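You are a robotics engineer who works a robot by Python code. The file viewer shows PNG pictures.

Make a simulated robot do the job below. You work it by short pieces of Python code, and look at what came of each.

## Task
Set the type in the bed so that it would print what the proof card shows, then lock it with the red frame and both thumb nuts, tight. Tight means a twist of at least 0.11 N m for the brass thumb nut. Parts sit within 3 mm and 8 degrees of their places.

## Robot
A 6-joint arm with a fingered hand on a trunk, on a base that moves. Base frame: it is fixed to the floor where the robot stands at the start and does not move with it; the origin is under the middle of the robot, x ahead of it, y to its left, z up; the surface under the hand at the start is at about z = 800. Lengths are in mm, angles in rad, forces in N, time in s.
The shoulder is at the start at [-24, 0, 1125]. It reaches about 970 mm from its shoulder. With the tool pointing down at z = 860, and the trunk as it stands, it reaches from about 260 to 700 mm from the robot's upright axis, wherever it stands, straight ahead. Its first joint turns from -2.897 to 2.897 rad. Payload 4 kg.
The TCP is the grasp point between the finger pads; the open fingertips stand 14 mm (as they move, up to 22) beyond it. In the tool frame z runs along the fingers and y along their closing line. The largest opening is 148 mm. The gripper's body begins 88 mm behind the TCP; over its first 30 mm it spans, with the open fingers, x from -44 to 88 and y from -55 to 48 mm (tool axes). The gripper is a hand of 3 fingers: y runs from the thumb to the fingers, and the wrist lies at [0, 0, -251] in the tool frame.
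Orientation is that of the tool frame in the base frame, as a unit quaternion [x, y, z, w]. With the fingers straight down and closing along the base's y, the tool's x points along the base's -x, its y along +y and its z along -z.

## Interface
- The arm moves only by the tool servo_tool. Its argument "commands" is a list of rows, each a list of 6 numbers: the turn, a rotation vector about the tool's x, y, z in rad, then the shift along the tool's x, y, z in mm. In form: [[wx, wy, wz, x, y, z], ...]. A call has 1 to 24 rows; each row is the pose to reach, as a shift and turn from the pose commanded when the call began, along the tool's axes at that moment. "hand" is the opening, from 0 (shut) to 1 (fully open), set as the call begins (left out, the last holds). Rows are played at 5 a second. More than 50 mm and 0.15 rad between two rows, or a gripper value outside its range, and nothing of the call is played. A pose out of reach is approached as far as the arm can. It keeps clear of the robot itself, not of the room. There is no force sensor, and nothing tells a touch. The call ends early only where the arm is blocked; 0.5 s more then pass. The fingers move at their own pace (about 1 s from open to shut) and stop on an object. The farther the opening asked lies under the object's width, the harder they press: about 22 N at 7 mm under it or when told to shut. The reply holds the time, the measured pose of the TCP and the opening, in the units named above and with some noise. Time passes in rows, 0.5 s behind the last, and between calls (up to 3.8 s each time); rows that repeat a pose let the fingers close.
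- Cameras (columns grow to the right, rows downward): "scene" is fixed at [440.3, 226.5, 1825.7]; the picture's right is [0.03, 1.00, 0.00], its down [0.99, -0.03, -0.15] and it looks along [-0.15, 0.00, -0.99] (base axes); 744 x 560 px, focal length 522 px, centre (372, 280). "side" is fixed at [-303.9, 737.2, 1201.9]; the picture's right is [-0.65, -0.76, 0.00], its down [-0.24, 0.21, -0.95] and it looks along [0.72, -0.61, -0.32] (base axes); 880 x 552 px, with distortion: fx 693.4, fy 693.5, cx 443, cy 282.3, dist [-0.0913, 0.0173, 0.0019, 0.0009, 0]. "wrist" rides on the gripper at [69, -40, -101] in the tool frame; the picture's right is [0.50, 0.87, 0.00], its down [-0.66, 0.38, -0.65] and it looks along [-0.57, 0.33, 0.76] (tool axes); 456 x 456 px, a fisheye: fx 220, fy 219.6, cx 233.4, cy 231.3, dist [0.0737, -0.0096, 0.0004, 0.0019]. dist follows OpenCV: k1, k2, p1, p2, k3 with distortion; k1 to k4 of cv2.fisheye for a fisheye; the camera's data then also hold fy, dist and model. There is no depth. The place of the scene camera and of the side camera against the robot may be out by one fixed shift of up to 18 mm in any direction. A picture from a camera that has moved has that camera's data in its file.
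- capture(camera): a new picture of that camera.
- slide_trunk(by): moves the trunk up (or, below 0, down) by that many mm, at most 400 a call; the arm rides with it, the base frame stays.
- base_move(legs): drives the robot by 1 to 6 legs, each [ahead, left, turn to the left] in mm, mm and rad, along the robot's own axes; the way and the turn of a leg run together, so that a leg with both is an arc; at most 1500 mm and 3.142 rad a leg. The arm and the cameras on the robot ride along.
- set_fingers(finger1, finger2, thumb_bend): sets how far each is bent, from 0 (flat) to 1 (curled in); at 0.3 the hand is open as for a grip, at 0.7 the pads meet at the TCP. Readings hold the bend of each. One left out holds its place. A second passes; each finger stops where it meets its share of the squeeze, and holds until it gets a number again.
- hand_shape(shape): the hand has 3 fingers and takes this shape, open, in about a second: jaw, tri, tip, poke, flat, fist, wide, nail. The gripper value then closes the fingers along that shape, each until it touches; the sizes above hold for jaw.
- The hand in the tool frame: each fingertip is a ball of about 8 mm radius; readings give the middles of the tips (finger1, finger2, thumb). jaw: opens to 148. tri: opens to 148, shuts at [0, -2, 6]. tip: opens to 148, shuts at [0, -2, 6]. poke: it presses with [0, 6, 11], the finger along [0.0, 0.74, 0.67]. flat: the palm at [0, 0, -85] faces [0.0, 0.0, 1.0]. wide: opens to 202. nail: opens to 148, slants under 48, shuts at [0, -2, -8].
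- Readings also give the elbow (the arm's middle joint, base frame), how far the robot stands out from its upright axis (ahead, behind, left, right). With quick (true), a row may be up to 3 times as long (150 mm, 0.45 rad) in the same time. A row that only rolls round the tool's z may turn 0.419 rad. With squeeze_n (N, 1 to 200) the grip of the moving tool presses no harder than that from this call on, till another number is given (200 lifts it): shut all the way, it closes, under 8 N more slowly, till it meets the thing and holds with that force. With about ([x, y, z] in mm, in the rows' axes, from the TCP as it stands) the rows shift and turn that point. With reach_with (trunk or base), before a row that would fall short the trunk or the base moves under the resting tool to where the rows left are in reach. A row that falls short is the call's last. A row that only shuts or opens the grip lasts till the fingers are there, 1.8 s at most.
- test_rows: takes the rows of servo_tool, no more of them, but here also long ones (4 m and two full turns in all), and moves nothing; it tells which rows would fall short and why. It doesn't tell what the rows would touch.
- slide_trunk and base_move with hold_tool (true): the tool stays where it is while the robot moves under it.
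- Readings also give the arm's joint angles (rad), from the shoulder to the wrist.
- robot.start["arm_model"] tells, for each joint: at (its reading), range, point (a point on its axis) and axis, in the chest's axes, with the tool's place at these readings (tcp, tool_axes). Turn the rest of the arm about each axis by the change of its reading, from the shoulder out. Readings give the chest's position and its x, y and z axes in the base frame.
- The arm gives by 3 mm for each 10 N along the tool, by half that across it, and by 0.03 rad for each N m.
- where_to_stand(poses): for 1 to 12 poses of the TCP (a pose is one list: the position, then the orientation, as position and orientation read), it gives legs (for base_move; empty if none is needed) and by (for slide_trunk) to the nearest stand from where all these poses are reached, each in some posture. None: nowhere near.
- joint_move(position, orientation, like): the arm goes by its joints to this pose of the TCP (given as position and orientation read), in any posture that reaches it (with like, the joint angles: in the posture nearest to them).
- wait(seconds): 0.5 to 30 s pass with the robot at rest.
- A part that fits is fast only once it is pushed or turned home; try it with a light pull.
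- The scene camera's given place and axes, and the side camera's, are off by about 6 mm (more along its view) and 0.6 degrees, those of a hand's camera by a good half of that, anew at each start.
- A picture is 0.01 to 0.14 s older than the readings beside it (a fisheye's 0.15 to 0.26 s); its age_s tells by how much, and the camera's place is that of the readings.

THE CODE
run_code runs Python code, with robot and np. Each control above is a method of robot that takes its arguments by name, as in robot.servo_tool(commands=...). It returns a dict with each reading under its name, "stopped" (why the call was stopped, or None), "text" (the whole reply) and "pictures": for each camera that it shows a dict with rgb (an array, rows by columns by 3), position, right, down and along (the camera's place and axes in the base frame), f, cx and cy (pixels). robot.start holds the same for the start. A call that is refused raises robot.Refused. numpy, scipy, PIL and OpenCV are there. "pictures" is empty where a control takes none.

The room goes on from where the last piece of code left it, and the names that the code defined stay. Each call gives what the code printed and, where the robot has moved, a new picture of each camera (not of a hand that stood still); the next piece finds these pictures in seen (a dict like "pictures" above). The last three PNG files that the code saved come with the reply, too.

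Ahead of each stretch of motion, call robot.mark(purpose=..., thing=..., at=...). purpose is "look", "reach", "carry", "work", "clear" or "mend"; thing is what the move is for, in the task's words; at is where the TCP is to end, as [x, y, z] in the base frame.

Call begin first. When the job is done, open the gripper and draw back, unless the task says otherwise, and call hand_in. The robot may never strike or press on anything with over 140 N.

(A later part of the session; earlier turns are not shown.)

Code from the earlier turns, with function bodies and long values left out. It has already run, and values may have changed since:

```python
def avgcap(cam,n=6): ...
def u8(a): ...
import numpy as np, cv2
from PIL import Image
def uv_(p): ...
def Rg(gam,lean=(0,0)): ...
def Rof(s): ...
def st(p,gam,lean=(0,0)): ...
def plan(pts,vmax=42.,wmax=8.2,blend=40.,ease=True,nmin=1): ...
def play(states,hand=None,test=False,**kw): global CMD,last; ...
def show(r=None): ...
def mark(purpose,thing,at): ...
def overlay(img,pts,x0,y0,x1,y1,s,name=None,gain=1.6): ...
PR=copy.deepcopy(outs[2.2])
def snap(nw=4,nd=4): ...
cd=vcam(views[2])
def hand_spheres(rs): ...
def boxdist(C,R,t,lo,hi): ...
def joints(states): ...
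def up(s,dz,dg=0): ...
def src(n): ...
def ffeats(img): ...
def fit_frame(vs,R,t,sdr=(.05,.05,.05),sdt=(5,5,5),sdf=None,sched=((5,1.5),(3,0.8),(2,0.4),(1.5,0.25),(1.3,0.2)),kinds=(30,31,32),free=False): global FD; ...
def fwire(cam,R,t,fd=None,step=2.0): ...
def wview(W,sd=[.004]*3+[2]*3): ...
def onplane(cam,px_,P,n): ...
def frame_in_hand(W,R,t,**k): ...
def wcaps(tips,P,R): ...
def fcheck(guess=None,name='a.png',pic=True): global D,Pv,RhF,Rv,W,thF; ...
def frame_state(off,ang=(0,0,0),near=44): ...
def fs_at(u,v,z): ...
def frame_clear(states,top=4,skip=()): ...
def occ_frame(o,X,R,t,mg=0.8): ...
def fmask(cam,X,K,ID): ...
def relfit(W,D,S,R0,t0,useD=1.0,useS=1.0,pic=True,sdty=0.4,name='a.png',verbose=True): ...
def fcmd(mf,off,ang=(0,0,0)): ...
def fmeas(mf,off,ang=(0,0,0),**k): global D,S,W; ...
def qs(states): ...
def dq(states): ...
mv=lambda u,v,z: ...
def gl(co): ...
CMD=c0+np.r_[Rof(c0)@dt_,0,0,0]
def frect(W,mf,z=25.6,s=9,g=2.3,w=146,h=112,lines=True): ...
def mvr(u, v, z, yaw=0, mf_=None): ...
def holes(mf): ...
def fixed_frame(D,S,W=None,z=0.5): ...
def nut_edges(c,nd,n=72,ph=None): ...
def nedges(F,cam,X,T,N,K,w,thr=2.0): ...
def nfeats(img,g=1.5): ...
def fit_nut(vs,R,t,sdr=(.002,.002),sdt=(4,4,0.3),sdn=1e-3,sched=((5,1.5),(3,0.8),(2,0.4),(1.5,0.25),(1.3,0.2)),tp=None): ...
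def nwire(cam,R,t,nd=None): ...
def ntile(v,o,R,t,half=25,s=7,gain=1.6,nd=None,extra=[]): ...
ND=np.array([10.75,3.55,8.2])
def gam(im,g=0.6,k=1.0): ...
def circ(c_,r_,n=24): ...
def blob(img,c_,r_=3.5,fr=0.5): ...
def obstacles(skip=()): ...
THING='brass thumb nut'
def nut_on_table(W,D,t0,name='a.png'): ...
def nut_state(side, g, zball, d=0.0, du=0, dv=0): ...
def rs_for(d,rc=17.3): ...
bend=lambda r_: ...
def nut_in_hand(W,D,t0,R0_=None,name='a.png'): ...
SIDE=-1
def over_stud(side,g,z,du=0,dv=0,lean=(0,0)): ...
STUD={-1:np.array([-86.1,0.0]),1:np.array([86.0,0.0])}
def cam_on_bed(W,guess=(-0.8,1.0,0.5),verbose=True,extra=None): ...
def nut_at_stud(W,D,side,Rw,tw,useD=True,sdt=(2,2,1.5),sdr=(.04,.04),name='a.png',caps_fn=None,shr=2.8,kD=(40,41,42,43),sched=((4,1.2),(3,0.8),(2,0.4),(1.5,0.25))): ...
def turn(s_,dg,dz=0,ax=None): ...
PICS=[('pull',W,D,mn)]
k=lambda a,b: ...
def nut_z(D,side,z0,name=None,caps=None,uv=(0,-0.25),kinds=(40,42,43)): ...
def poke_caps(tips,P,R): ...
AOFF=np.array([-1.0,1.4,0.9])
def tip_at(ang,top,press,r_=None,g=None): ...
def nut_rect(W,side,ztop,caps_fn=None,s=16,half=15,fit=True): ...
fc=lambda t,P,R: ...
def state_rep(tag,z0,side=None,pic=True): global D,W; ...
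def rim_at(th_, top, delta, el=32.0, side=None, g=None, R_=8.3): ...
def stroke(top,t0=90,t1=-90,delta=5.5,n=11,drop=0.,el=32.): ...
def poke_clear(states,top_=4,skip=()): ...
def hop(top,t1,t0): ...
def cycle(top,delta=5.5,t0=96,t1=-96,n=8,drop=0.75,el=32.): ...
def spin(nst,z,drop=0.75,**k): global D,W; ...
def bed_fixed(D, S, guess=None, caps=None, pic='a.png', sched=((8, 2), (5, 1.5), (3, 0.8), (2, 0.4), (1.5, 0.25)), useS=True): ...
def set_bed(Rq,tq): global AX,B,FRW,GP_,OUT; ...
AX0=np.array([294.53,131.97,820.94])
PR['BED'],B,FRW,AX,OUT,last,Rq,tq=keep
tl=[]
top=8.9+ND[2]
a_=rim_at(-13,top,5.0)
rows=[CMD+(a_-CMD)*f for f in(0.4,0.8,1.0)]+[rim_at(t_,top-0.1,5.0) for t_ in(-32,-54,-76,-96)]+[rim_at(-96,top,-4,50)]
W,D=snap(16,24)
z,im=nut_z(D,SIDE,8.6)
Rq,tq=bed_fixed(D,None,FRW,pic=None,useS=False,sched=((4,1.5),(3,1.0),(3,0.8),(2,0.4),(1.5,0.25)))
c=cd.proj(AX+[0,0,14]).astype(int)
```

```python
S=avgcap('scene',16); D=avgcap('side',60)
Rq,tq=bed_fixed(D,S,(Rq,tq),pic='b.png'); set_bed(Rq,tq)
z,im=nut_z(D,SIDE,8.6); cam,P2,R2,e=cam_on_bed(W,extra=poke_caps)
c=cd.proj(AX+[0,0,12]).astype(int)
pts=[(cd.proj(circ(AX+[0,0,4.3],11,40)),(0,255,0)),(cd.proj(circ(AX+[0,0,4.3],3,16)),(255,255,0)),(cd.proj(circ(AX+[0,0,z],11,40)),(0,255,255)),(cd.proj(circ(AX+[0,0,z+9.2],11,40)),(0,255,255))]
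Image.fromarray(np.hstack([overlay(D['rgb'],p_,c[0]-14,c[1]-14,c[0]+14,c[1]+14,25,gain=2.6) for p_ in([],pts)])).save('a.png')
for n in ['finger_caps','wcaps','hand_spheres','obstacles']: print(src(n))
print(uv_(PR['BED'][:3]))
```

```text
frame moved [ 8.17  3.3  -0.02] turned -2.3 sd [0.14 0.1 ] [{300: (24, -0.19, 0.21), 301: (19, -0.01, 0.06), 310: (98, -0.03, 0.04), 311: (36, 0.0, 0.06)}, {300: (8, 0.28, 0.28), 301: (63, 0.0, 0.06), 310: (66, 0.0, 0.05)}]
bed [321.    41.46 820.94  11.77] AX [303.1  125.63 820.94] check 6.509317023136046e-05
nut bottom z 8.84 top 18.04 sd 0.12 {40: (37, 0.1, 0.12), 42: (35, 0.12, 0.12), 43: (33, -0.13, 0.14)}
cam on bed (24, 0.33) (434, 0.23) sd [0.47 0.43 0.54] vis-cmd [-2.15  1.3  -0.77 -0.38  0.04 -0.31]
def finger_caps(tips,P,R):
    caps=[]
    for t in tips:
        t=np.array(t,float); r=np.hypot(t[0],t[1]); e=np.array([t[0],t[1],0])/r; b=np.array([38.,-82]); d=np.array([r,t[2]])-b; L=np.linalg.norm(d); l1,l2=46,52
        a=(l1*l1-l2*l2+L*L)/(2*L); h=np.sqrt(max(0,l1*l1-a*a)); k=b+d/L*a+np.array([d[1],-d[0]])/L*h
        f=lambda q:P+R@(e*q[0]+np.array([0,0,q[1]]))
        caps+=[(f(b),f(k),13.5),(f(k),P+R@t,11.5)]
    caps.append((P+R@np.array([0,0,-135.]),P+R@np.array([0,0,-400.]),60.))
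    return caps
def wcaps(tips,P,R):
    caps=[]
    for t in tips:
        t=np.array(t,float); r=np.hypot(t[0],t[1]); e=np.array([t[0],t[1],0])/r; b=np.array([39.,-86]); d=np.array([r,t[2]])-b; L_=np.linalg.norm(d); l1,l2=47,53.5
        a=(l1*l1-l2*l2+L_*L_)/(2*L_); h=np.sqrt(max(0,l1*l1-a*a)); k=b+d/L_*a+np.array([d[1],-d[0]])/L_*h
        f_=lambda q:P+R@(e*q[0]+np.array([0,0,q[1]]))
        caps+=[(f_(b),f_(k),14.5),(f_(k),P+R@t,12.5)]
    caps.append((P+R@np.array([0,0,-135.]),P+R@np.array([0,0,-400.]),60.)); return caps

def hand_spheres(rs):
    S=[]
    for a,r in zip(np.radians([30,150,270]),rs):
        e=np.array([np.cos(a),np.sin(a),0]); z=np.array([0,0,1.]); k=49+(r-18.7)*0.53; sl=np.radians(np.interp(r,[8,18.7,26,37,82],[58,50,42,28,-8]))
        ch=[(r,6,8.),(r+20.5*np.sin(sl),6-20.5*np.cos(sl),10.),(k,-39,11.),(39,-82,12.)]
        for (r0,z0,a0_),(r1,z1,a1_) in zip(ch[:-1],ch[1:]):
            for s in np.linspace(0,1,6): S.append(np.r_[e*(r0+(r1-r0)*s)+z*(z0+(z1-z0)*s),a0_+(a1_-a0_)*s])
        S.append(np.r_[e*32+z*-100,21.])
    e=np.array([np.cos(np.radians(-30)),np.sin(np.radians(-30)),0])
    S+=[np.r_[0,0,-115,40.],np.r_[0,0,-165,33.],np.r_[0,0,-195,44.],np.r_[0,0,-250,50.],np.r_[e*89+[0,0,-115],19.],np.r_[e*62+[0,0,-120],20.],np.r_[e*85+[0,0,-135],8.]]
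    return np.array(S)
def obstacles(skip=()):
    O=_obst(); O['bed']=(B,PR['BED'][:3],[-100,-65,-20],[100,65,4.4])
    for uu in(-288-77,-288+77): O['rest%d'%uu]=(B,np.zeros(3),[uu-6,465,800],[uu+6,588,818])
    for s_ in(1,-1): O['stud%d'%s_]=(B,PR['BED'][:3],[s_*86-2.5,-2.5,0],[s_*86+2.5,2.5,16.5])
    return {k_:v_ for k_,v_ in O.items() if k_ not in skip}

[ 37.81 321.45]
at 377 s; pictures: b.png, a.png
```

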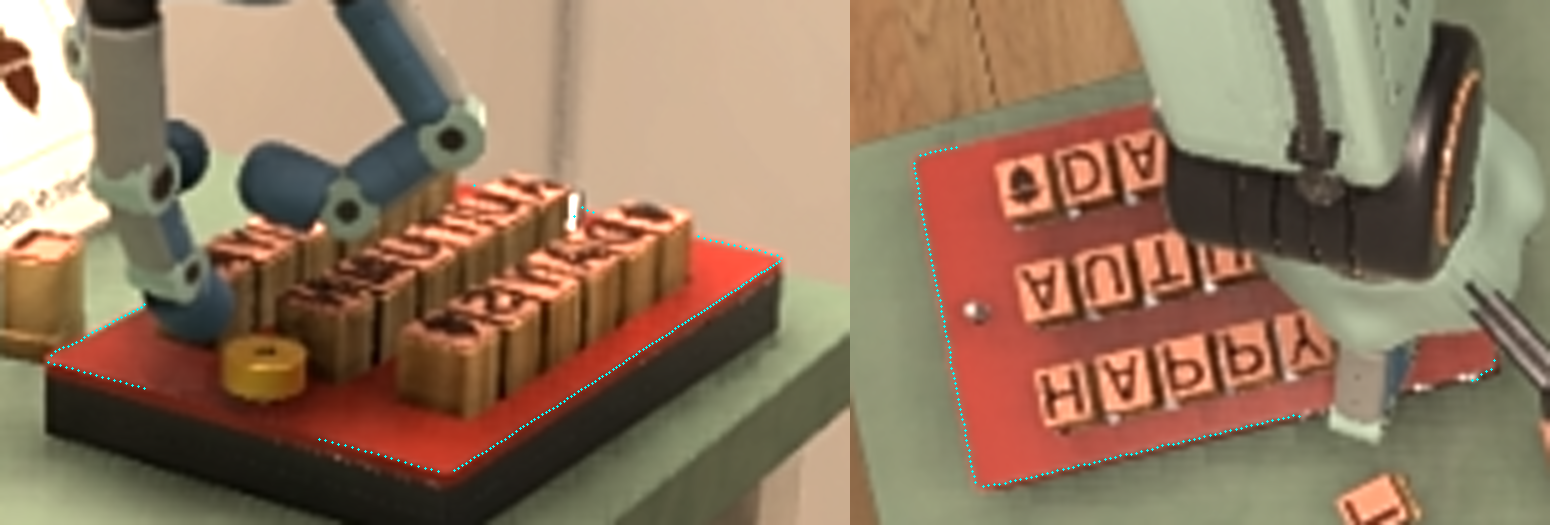

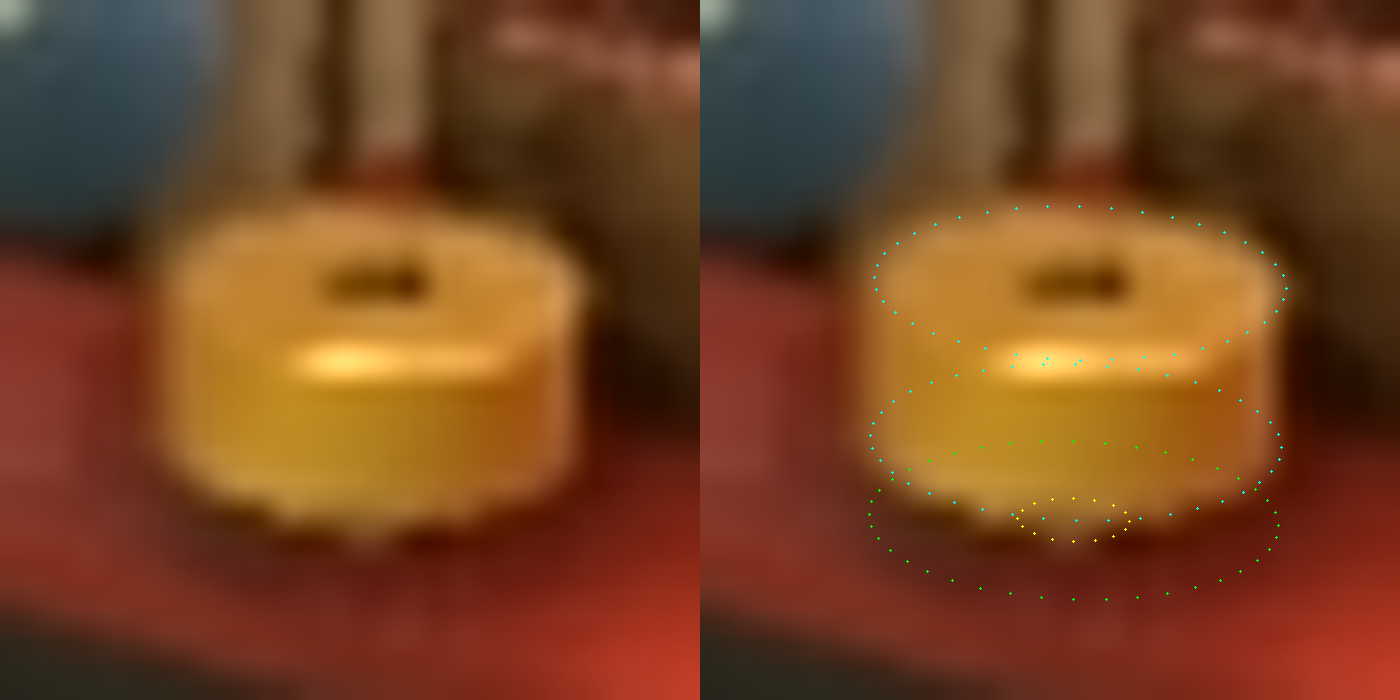

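```python
RP=21.1; CP=np.array([-0.433*RP,-0.25*RP,0])
def pinch_at(ang,ztcp,side=None,off=None):
    side=SIDE if side is None else side; g=(OUT[side]-120+ang) if side<0 else (OUT[side]+240+ang)
    ax=PR['BED'][:3]+B@np.r_[STUD[side],0]; return st(ax+[0,0,ztcp]-Rg(g)@CP-(AOFF if off is None else off),g)
def pinch_caps(tips,P,R):
    f_=lambda q:P+R@np.array(q,float); caps=[]
    for t in (tips[1],tips[2]):
        t=np.array(t,float); r=np.hypot(*t[:2]); e=np.r_[t[:2]/r,0]; sl=np.radians(np.interp(r,[8,18.7,26,37,82],[58,50,42,28,-8])); k=49+(r-18.7)*0.53
        q1=t+e*20.5*np.sin(sl)-[0,0,20.5*np.cos(sl)]; q2=e*k+[0,0,-39]
        caps+=[(f_(t),f_(q1),9.5),(f_(q1),f_(q2),11.),(f_(q2),f_(e*39+[0,0,-86]),13.5)]
    e=np.array([0.866,0.5,0]); q=lambda r_,z_:f_(e*r_+[0,0,z_]); caps+=[(q(18,-33),q(37,-26),11.),(q(37,-26),q(66,-46),12.),(q(66,-46),q(39,-86),14.)]
    return caps+[(P+R@np.array([0,0,-135.]),P+R@np.array([0,0,-400.]),60.)]
def pinch_clear(states,r=21.1,top_=3,skip=('stud1','stud-1')):
    caps=pinch_caps([0,[-0.866*r,0.5*r,6],[0,-r,6]],np.zeros(3),np.eye(3))[:9]
    Sx=np.array([np.r_[a+(b-a)*t_,(8.3+1.7*t_) if i in(0,3) else r_] for i,(a,b,r_) in enumerate(caps) for t_ in np.linspace(0,1,7)]); Sx=np.vstack([Sx,hand_spheres((20,20,20))[-7:]]); O=obstacles(skip); best={}
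    for i,s_ in enumerate(states):
        C=Sx[:,:3]@Rof(s_).T+s_[:3]+AOFF
        for n_,(R,t,lo,hi) in O.items():
            d_=(boxdist(C,R,t,lo,hi)-Sx[:,3]); j=d_.argmin()
            if n_ not in best or d_[j]<best[n_][0]: best[n_]=(round(float(d_[j]),1),i,int(j))
    return sorted(best.items(),key=lambda x:x[1][0])[:top_]
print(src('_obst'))
for a_ in(40,35,30,0,-30,-35,-40): print(a_,pinch_clear([pinch_at(a_,27.5)]),pinch_clear([pinch_at(a_,27.5)],27,1),pinch_clear([pinch_at(a_,23)],21.1,1))
print(joints([pinch_at(a_,27.5) for a_ in np.linspace(35,-35,8)]))
h_=pinch_at(35,50); path=plan([CMD,up(CMD,10,-4),h_],vmax=12,blend=8); print(np.round(path,1)); print(poke_clear(path,3,skip=['stud1','stud-1']))
```

```text
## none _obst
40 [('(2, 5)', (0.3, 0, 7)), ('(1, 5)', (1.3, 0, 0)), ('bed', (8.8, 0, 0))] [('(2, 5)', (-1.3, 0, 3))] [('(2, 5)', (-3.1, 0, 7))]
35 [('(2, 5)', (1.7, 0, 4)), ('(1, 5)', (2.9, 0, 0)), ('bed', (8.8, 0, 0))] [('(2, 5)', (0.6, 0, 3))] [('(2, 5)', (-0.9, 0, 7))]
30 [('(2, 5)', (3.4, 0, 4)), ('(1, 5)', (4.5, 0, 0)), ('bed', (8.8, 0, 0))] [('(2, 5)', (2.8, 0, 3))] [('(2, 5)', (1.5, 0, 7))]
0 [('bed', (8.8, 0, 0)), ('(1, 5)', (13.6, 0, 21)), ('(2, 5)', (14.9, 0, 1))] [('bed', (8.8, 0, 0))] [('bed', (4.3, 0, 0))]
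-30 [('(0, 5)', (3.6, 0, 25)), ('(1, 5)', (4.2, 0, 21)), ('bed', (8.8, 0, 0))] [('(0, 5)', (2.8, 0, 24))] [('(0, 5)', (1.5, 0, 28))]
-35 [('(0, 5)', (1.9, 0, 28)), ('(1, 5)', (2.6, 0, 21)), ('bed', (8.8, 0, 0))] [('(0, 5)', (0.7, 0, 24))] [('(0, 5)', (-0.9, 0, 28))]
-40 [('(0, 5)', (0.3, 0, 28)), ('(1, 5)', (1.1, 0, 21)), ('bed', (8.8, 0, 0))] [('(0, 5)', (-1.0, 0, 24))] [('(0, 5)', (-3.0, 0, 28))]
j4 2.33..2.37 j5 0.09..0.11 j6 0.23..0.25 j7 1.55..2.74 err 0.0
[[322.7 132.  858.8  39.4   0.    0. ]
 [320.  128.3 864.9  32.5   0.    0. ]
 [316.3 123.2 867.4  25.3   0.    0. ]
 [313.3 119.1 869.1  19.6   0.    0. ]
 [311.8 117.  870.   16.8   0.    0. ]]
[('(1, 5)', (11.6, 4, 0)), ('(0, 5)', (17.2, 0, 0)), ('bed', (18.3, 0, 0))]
at 377 s; pictures: none, as the robot has not moved
```

```python
h_=pinch_at(31,50); path=plan([CMD,up(CMD,10,-4),h_],vmax=12,blend=8)
mark('reach',THING,pinch_at(31,27.5)); play(path)
last=robot.set_fingers(finger2=bend(27),thumb_bend=bend(27)); show(); print(last['bend'],last['shape'])
W,D=snap(16,0)
ph,im,inf=nut_rect(W,SIDE,8.84+ND[2],caps_fn=pinch_caps); print('in tool',inf['R'].T@(inf['tn']-inf['P']),CP)
Image.fromarray(np.hstack([overlay(W['rgb'],[],153,140,313,300,3,gain=2.2),im])).save('a.png')
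```

```text
t 379.6 cmd [311.26 116.49 870.04  12.77   0.     0.  ] meas-cmd [-0.76 -0.39  1.36 -0.02  0.31 -0.28] gap 38.2 tips [[15.6, 10.0, -33.3], [-6.6, 4.2, -29.5], [0.7, -17.6, 10.5]] q [0.178, 0.358, 0.0, 2.342, 0.094, 0.311, 1.604] chest [-65.4, 176.6, 1129.7]
[0.78, 0.82, 0.32] fingers
cam on bed (89, 0.29) (512, 0.2) sd [0.18 0.29 0.15] vis-cmd [-0.86  1.3   0.81  0.3   0.18 -0.02]
vertex phase 26.5 deg (n 88, score 0.31 vs worst 0.90) off [0.1  0.47 0.  ]
in tool [-8.79 -5.39 41.1 ] [-9.14 -5.28  0.  ]
at 380 s; pictures: scene, wrist, side, a.png
```

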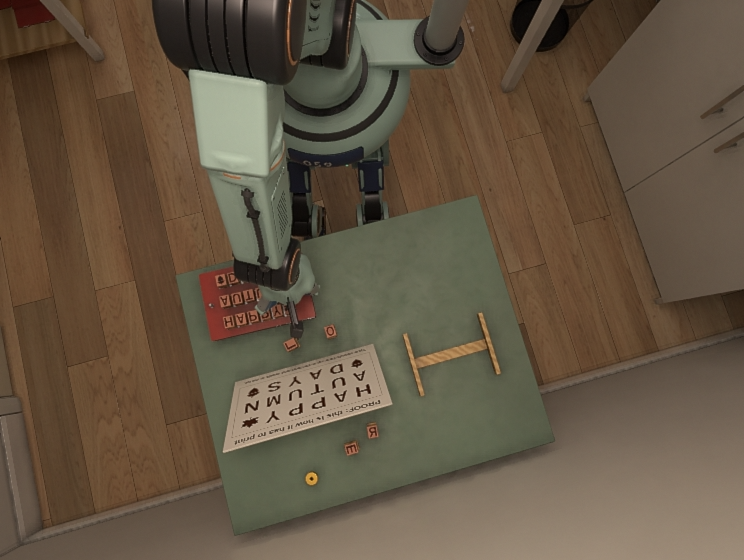

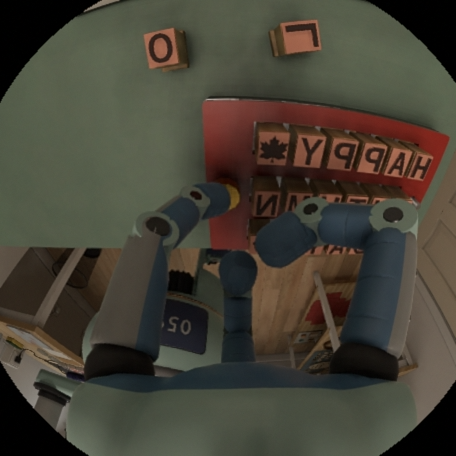

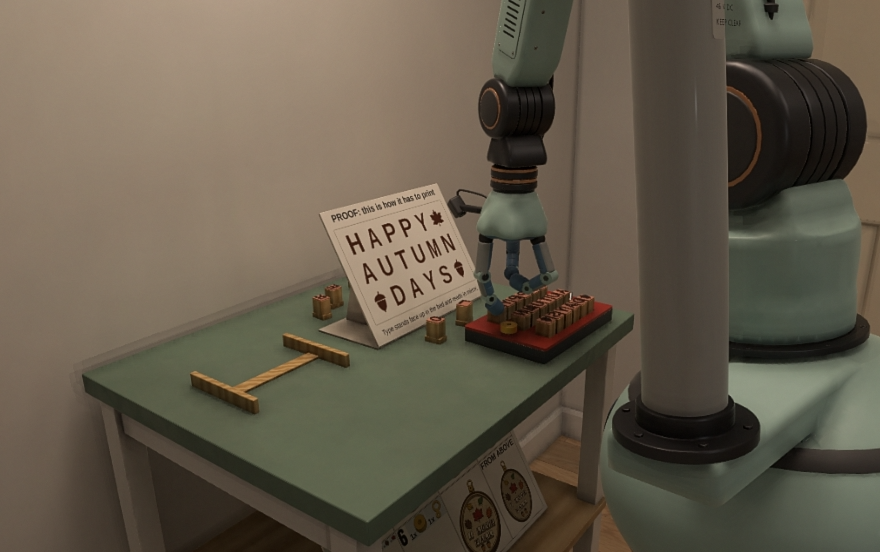

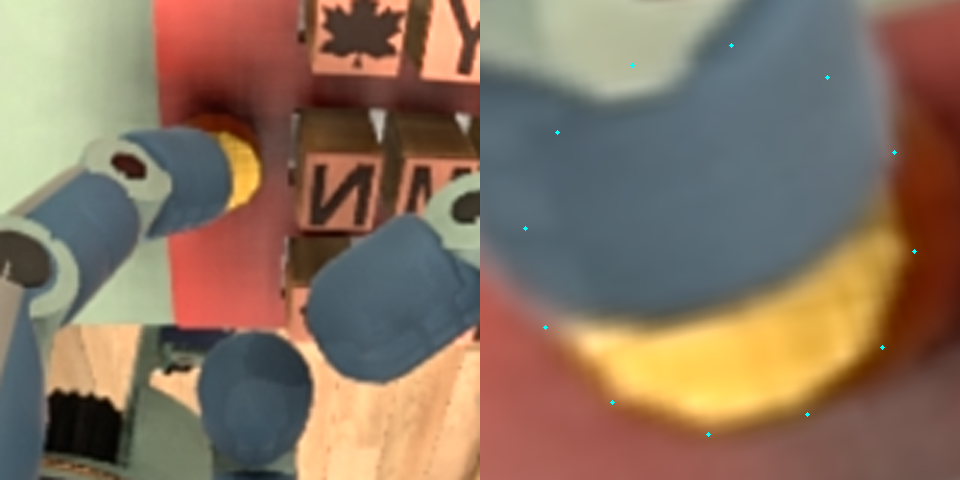

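```python
r=robot.capture(camera='wrist'); print({k:v for k,v in r.items() if k!='pictures'})
print(last['text'])
print(robot.start.keys())
```

```text
{'stopped': None, 'text': 'taken', 'taken': ''}
clock: 379.6
position: [310.5, 116.1, 871.4]
orientation: [0.989, -0.15, 0.002, -0.003]
finger_gap: 38.2
shape: fingers
bend: [0.78, 0.82, 0.32]
fingertips: [[15.6, 10.0, -33.3], [-6.6, 4.2, -29.5], [0.7, -17.6, 10.5]]
joint angles: [0.178, 0.358, 0.0, 2.342, 0.094, 0.311, 1.604]
elbow: [168.1, 149.2, 1439.5]
trunk travel left (down, up): [-275.0, 42.0]
robot x, y, heading: [-10.3, 176.0, -0.002]
stands out: [427.0, 278.0, 334.0, 260.0]
chest position: [-65.4, 176.6, 1129.7]
chest axes: [[0.9912, -0.0016, -0.1322], [0.0016, 1.0, 0.0], [0.1322, -0.0002, 0.9912]]
dict_keys(['stopped', 'text', 'clock', 'position', 'orientation', 'finger_gap', 'shape', 'bend', 'fingertips', 'joint angles', 'elbow', 'trunk travel left (down, up)', 'robot x, y, heading', 'stands out', 'chest position', 'chest axes', 'pictures', 'arm_model'])
at 380 s; pictures: none, as the robot has not moved
```

```python
last=robot.wait(seconds=1.0); show(); print(last['bend'])
```

```text
t 380.6 cmd [311.26 116.49 870.04  12.77   0.     0.  ] meas-cmd [-0.76 -0.39  1.36 -0.02  0.31 -0.28] gap 50.1 tips [[15.6, 10.0, -33.3], [-7.2, 3.3, -21.8], [-0.7, -35.6, 10.5]] q [0.178, 0.358, 0.0, 2.342, 0.094, 0.311, 1.604] chest [-65.4, 176.6, 1129.7]
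[0.78, 0.79, 0.33]
at 381 s; pictures: scene, wrist, side
```

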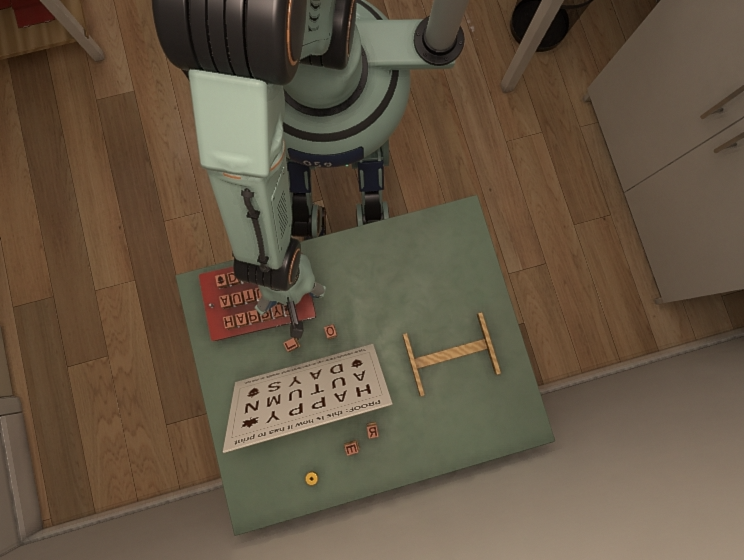

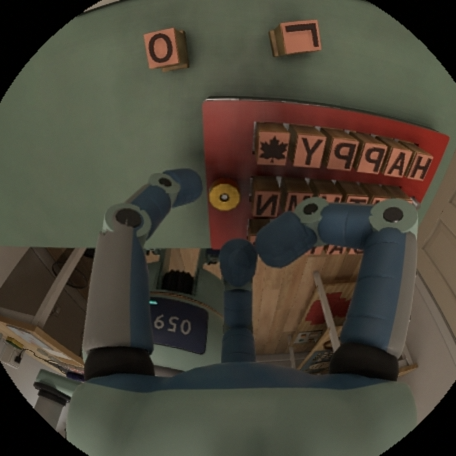

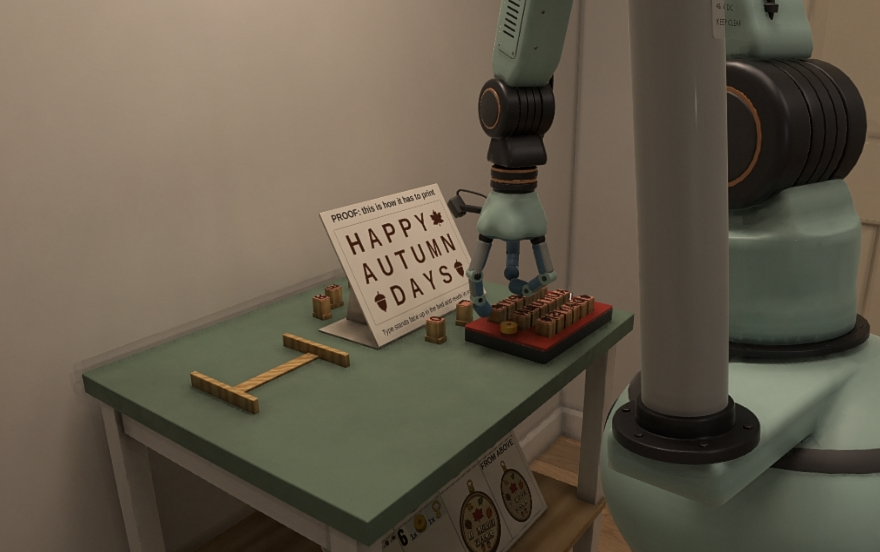

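```python
W,D=snap(16,0)
ph,im,inf=nut_rect(W,SIDE,8.84+ND[2],caps_fn=pinch_caps); PH0=ph; Image.fromarray(im).save('a.png')
last=robot.set_fingers(finger2=bend(27),thumb_bend=bend(27)); show(); print(last['bend'])
```

```text
cam on bed (86, 0.26) (512, 0.2) sd [0.18 0.32 0.15] vis-cmd [-0.87  1.29  0.79  0.31  0.15  0.02]
vertex phase 25.5 deg (n 194, score 0.27 vs worst 0.82) off [ 0.53  0.54 -0.01]
t 381.9 cmd [311.26 116.49 870.04  12.77   0.     0.  ] meas-cmd [-0.76 -0.39  1.36 -0.02  0.31 -0.28] gap 47.4 tips [[15.6, 10.0, -33.3], [-11.2, 5.3, -10.5], [0.0, -35.1, 7.3]] q [0.178, 0.358, 0.0, 2.342, 0.094, 0.311, 1.604] chest [-65.4, 176.6, 1129.7]
[0.78, 0.73, 0.34]
at 382 s; pictures: scene, wrist, side, a.png
```

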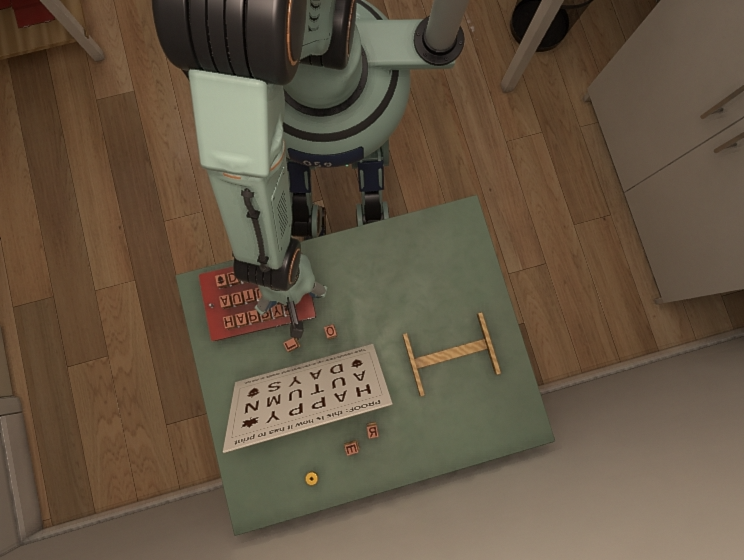

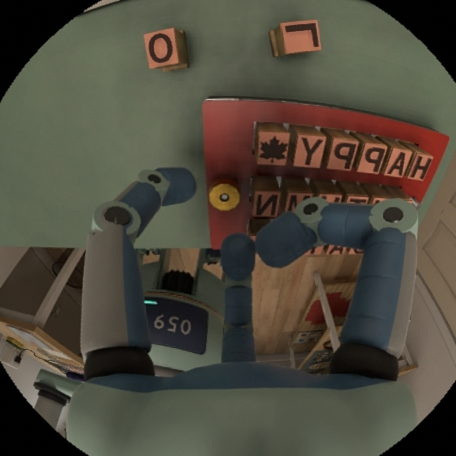

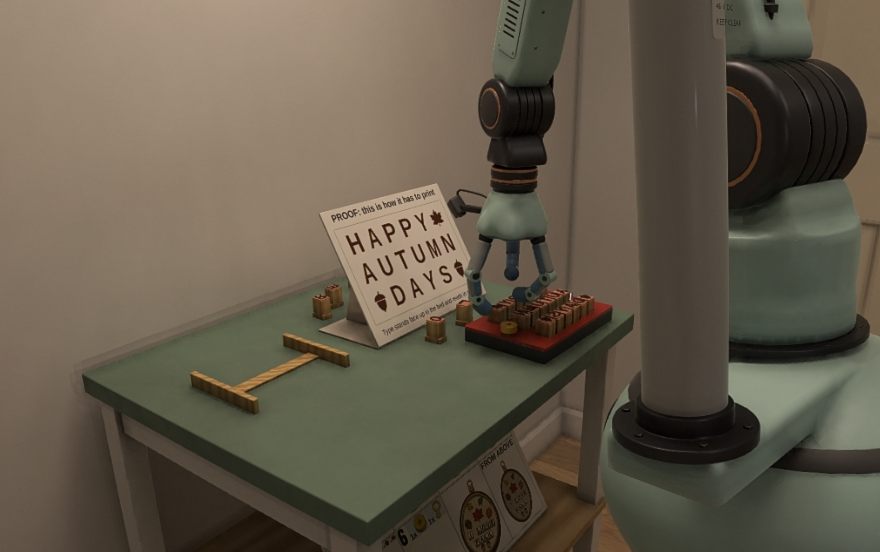

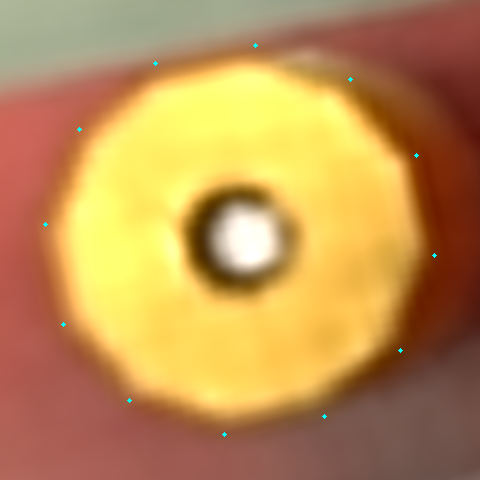

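```python
rows=[pinch_at(31,z_) for z_ in np.linspace(49,40,9)]
play(rows); show(); print(last['bend'])
```

```text
t 384.3 cmd [311.26 116.49 860.04  12.77   0.     0.  ] meas-cmd [ 2.14  0.71 -0.84 -0.02  0.31 -0.28] gap 34.8 tips [[15.6, 10.0, -33.3], [-22.8, 14.2, 5.1], [-0.3, -24.2, 1.2]] q [0.175, 0.389, 0.0, 2.337, 0.101, 0.283, 1.599] chest [-65.4, 176.7, 1129.7]
[0.78, 0.6, 0.39]
at 384 s; pictures: scene, wrist, side
```

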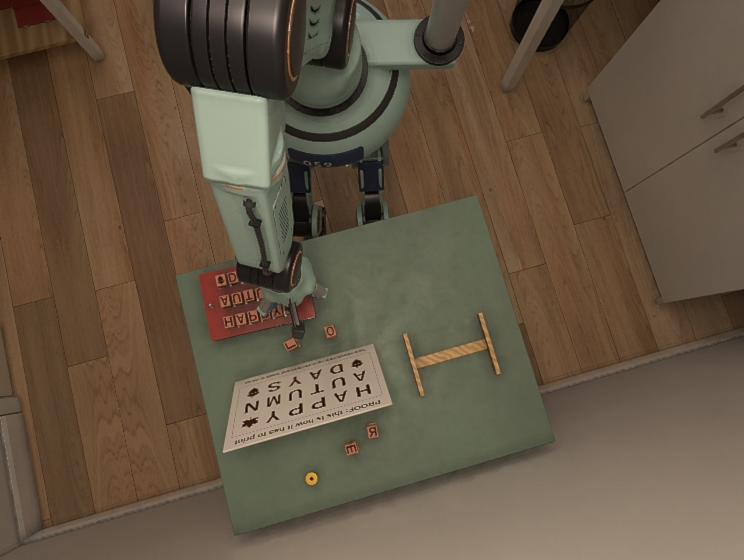

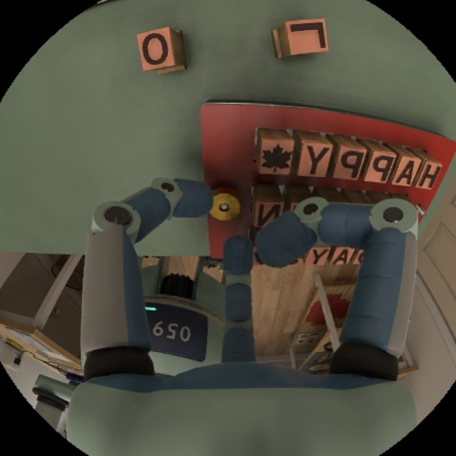

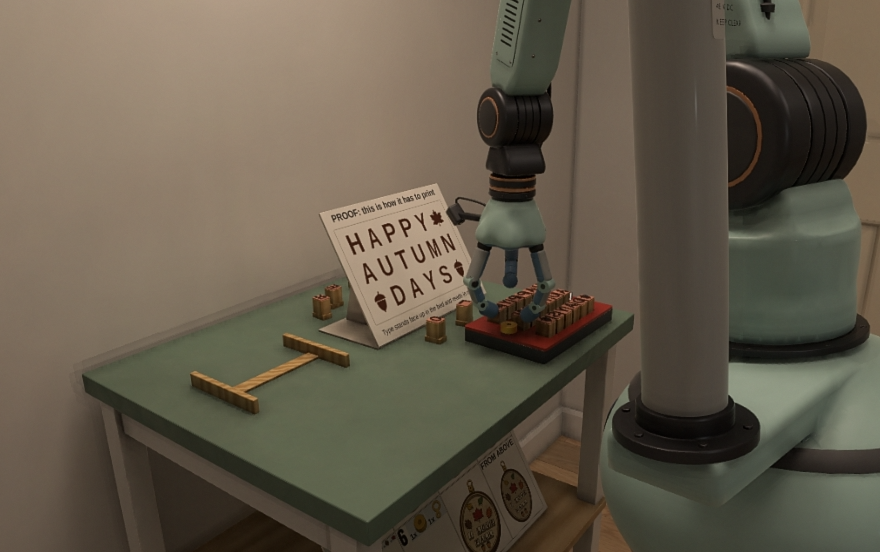

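```python
last=robot.wait(seconds=1.5); show(); print(last['bend'])
```

```text
t 385.8 cmd [311.26 116.49 860.04  12.77   0.     0.  ] meas-cmd [ 2.04  0.41 -0.74 -0.02  0.31 -0.28] gap 28.8 tips [[15.6, 10.0, -33.3], [-24.6, 15.0, 6.4], [-0.7, -19.5, -4.2]] q [0.175, 0.389, 0.0, 2.337, 0.101, 0.283, 1.599] chest [-65.4, 176.6, 1129.7]
[0.78, 0.59, 0.6]
at 386 s; pictures: scene, wrist, side
```

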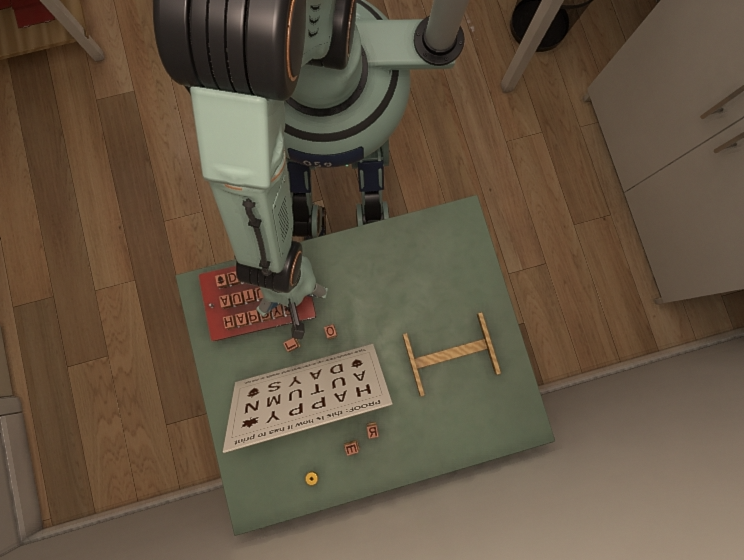

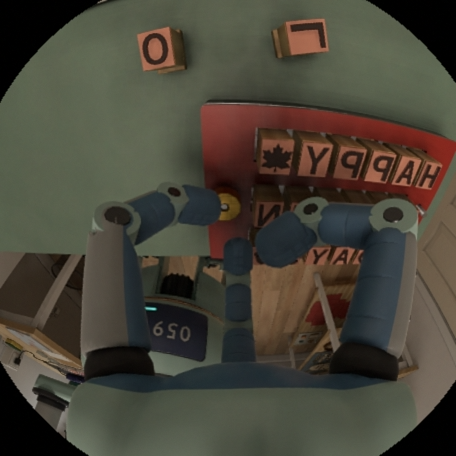

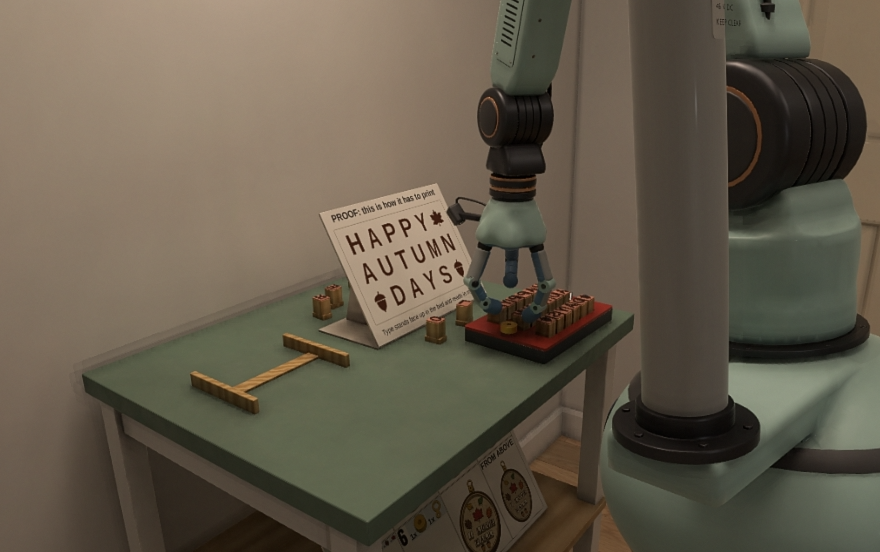

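```python
last=robot.set_fingers(thumb_bend=bend(27)); show(); print(last['bend'])
```

```text
t 386.8 cmd [311.26 116.49 860.04  12.77   0.     0.  ] meas-cmd [ 2.04  0.41 -0.74 -0.02  0.31 -0.28] gap 27.0 tips [[15.6, 10.0, -33.3], [-24.6, 15.0, 6.4], [0.4, -17.7, -4.2]] q [0.175, 0.389, 0.0, 2.337, 0.101, 0.283, 1.599] chest [-65.4, 176.6, 1129.7]
[0.78, 0.59, 0.6]
at 387 s; pictures: scene, wrist, side
```

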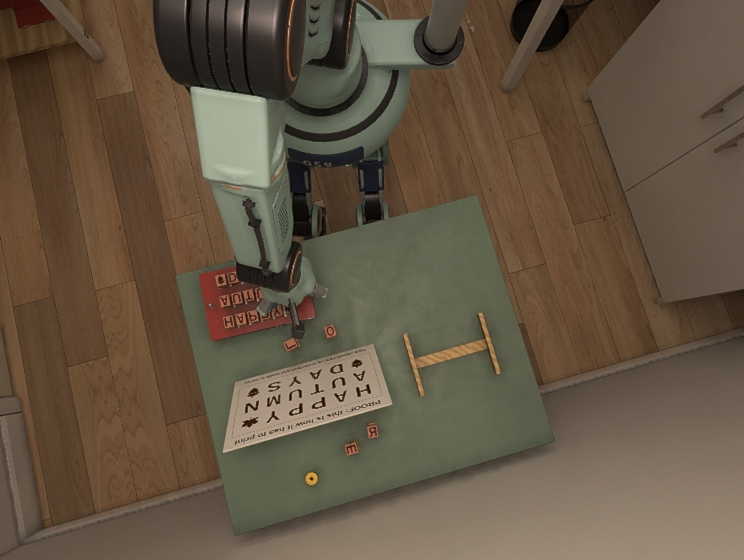

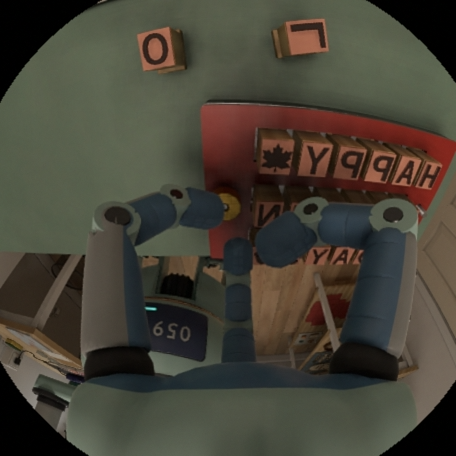

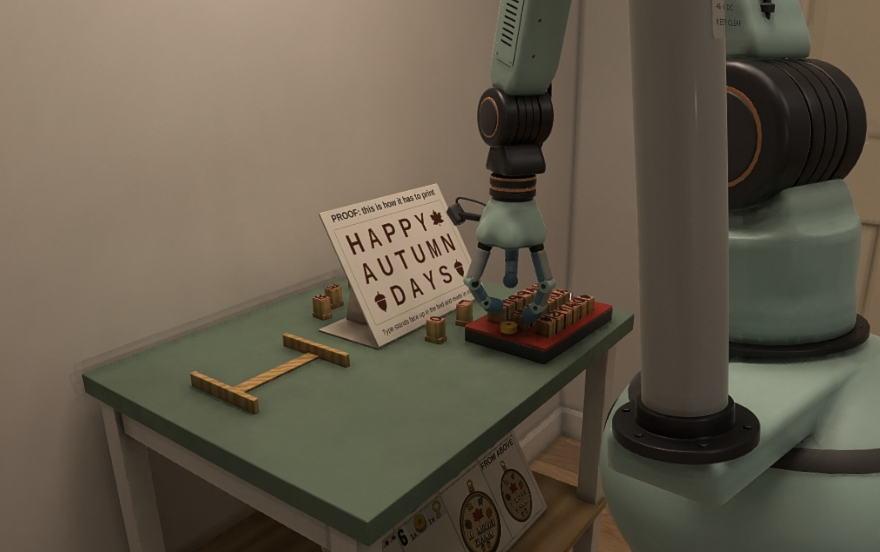

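```python
mark('mend',THING,pinch_at(31,54)); play([pinch_at(31,47),pinch_at(31,54)])
last=robot.hand_shape(shape='jaw'); show(); print(last['bend'])
```

```text
t 388.6 cmd [311.26 116.49 874.04  12.77   0.     0.  ] meas-cmd [-0.96  0.31 -0.24 -0.02  0.31 -0.28] gap 141.9 tips [[68.3, 38.4, 6.9], [-69.6, 40.4, 5.8], [-0.5, -81.4, 6.3]] q [0.178, 0.342, 0.0, 2.344, 0.091, 0.323, 1.606] chest [-65.4, 176.6, 1129.7]
[0.32, 0.31, 0.32]
at 389 s; pictures: scene, wrist, side
```

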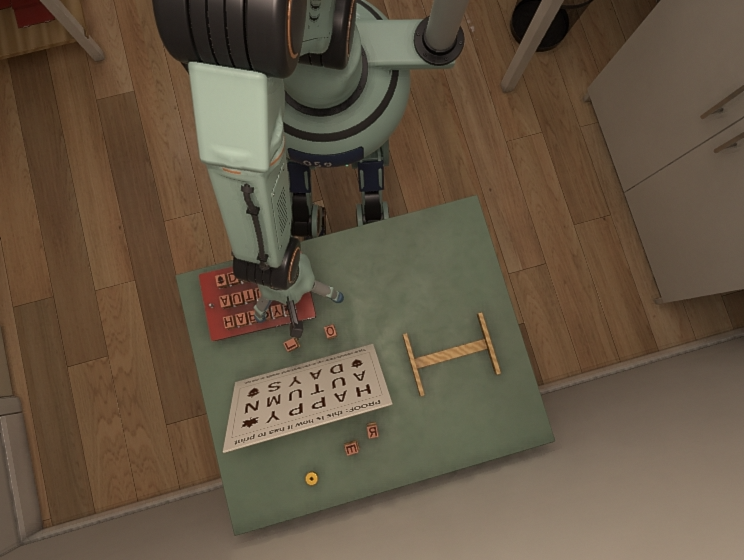

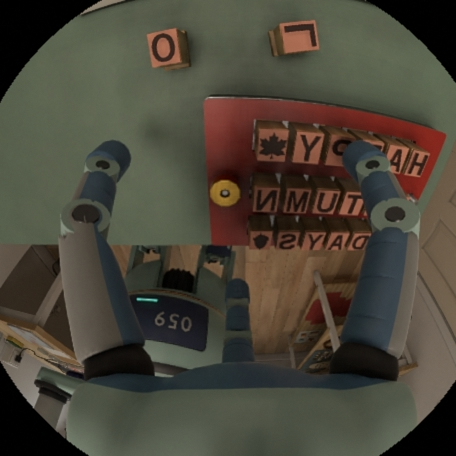

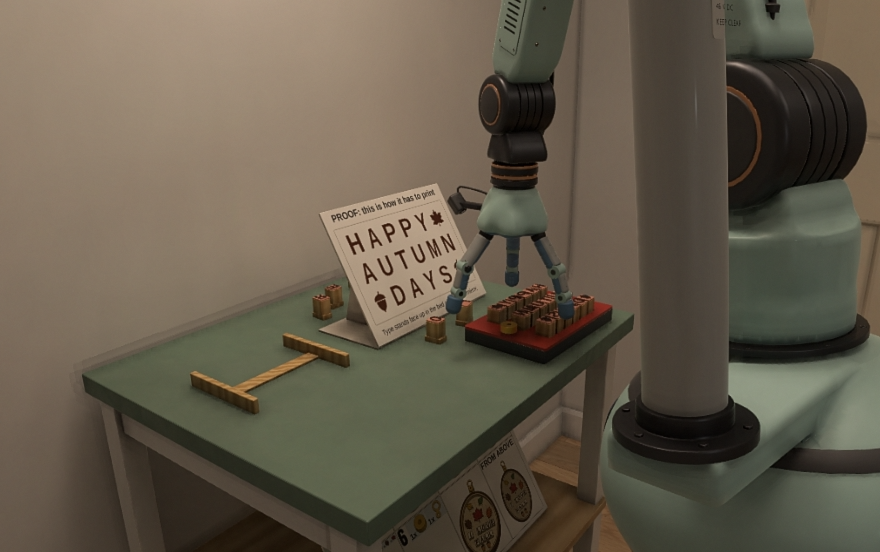

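```python
mark('reach',THING,pinch_at(31,27.5))
play([pinch_at(31,z_) for z_ in(52,50,48,46)],hand=(27-8)/74.); show()
last=robot.set_fingers(finger1=0.82); show(); print(last['bend'])
```

```text
t 390.0 cmd [311.26 116.49 866.04  12.77   0.     0.  ] meas-cmd [-1.86 -0.99  1.46 -0.02  0.31 -0.28] gap 82.0 tips [[36.9, 21.2, 5.8], [-36.8, 22.1, 5.9], [0.0, -52.0, 6.5]] q [0.18, 0.367, 0.0, 2.342, 0.098, 0.3, 1.597] chest [-65.4, 176.6, 1129.7]
t 391.5 cmd [311.26 116.49 866.04  12.77   0.     0.  ] meas-cmd [-1.86 -0.99  1.56 -0.02  0.31 -0.28] gap 23.3 tips [[3.2, 1.9, -4.4], [-26.7, 16.3, 5.6], [0.1, -34.8, 5.7]] q [0.18, 0.367, 0.0, 2.342, 0.098, 0.3, 1.597] chest [-65.4, 176.6, 1129.7]
[0.75, 0.57, 0.56]
at 391 s; pictures: scene, wrist, side
```

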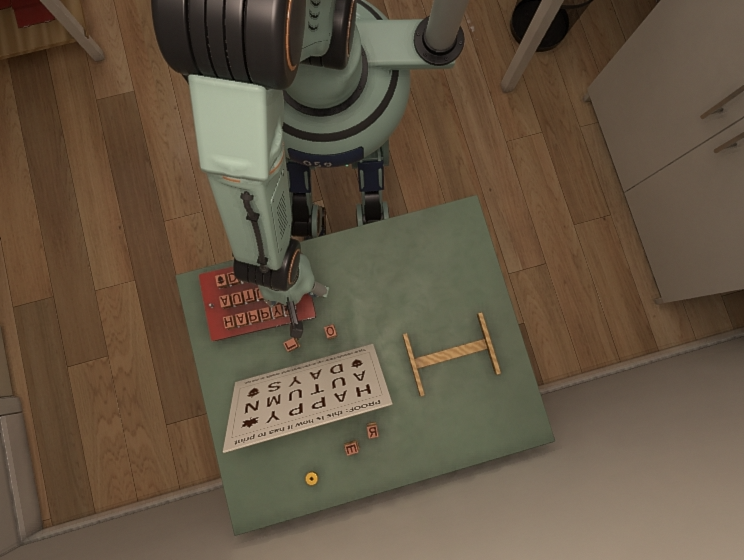

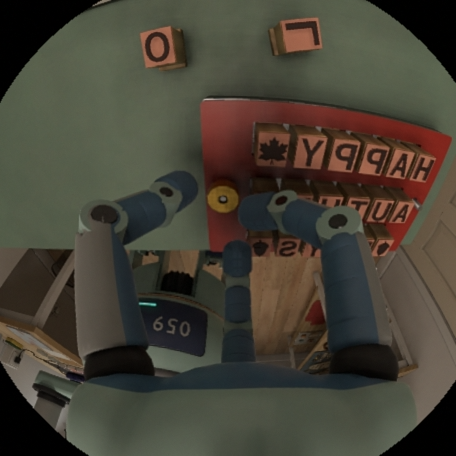

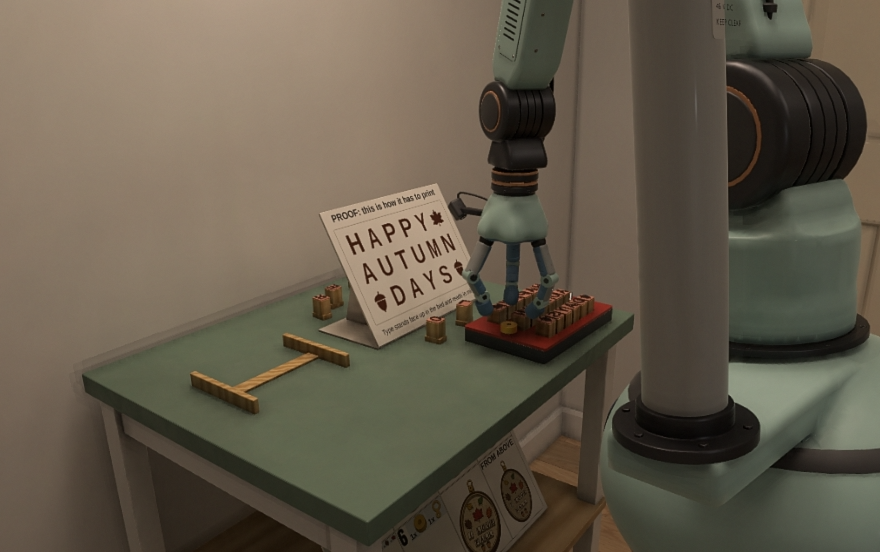

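```python
last=robot.set_fingers(finger1=0.95,finger2=bend(27),thumb_bend=bend(27)); show(); print(last['bend'])
```

```text
t 392.8 cmd [311.26 116.49 866.04  12.77   0.     0.  ] meas-cmd [-1.86 -0.99  1.56 -0.02  0.31 -0.28] gap 24.5 tips [[-16.9, -9.1, -25.7], [-25.0, 14.4, 5.7], [0.4, -27.9, 6.6]] q [0.18, 0.367, 0.0, 2.342, 0.098, 0.3, 1.597] chest [-65.4, 176.6, 1129.7]
[0.89, 0.59, 0.59]
at 393 s; pictures: scene, wrist, side
```

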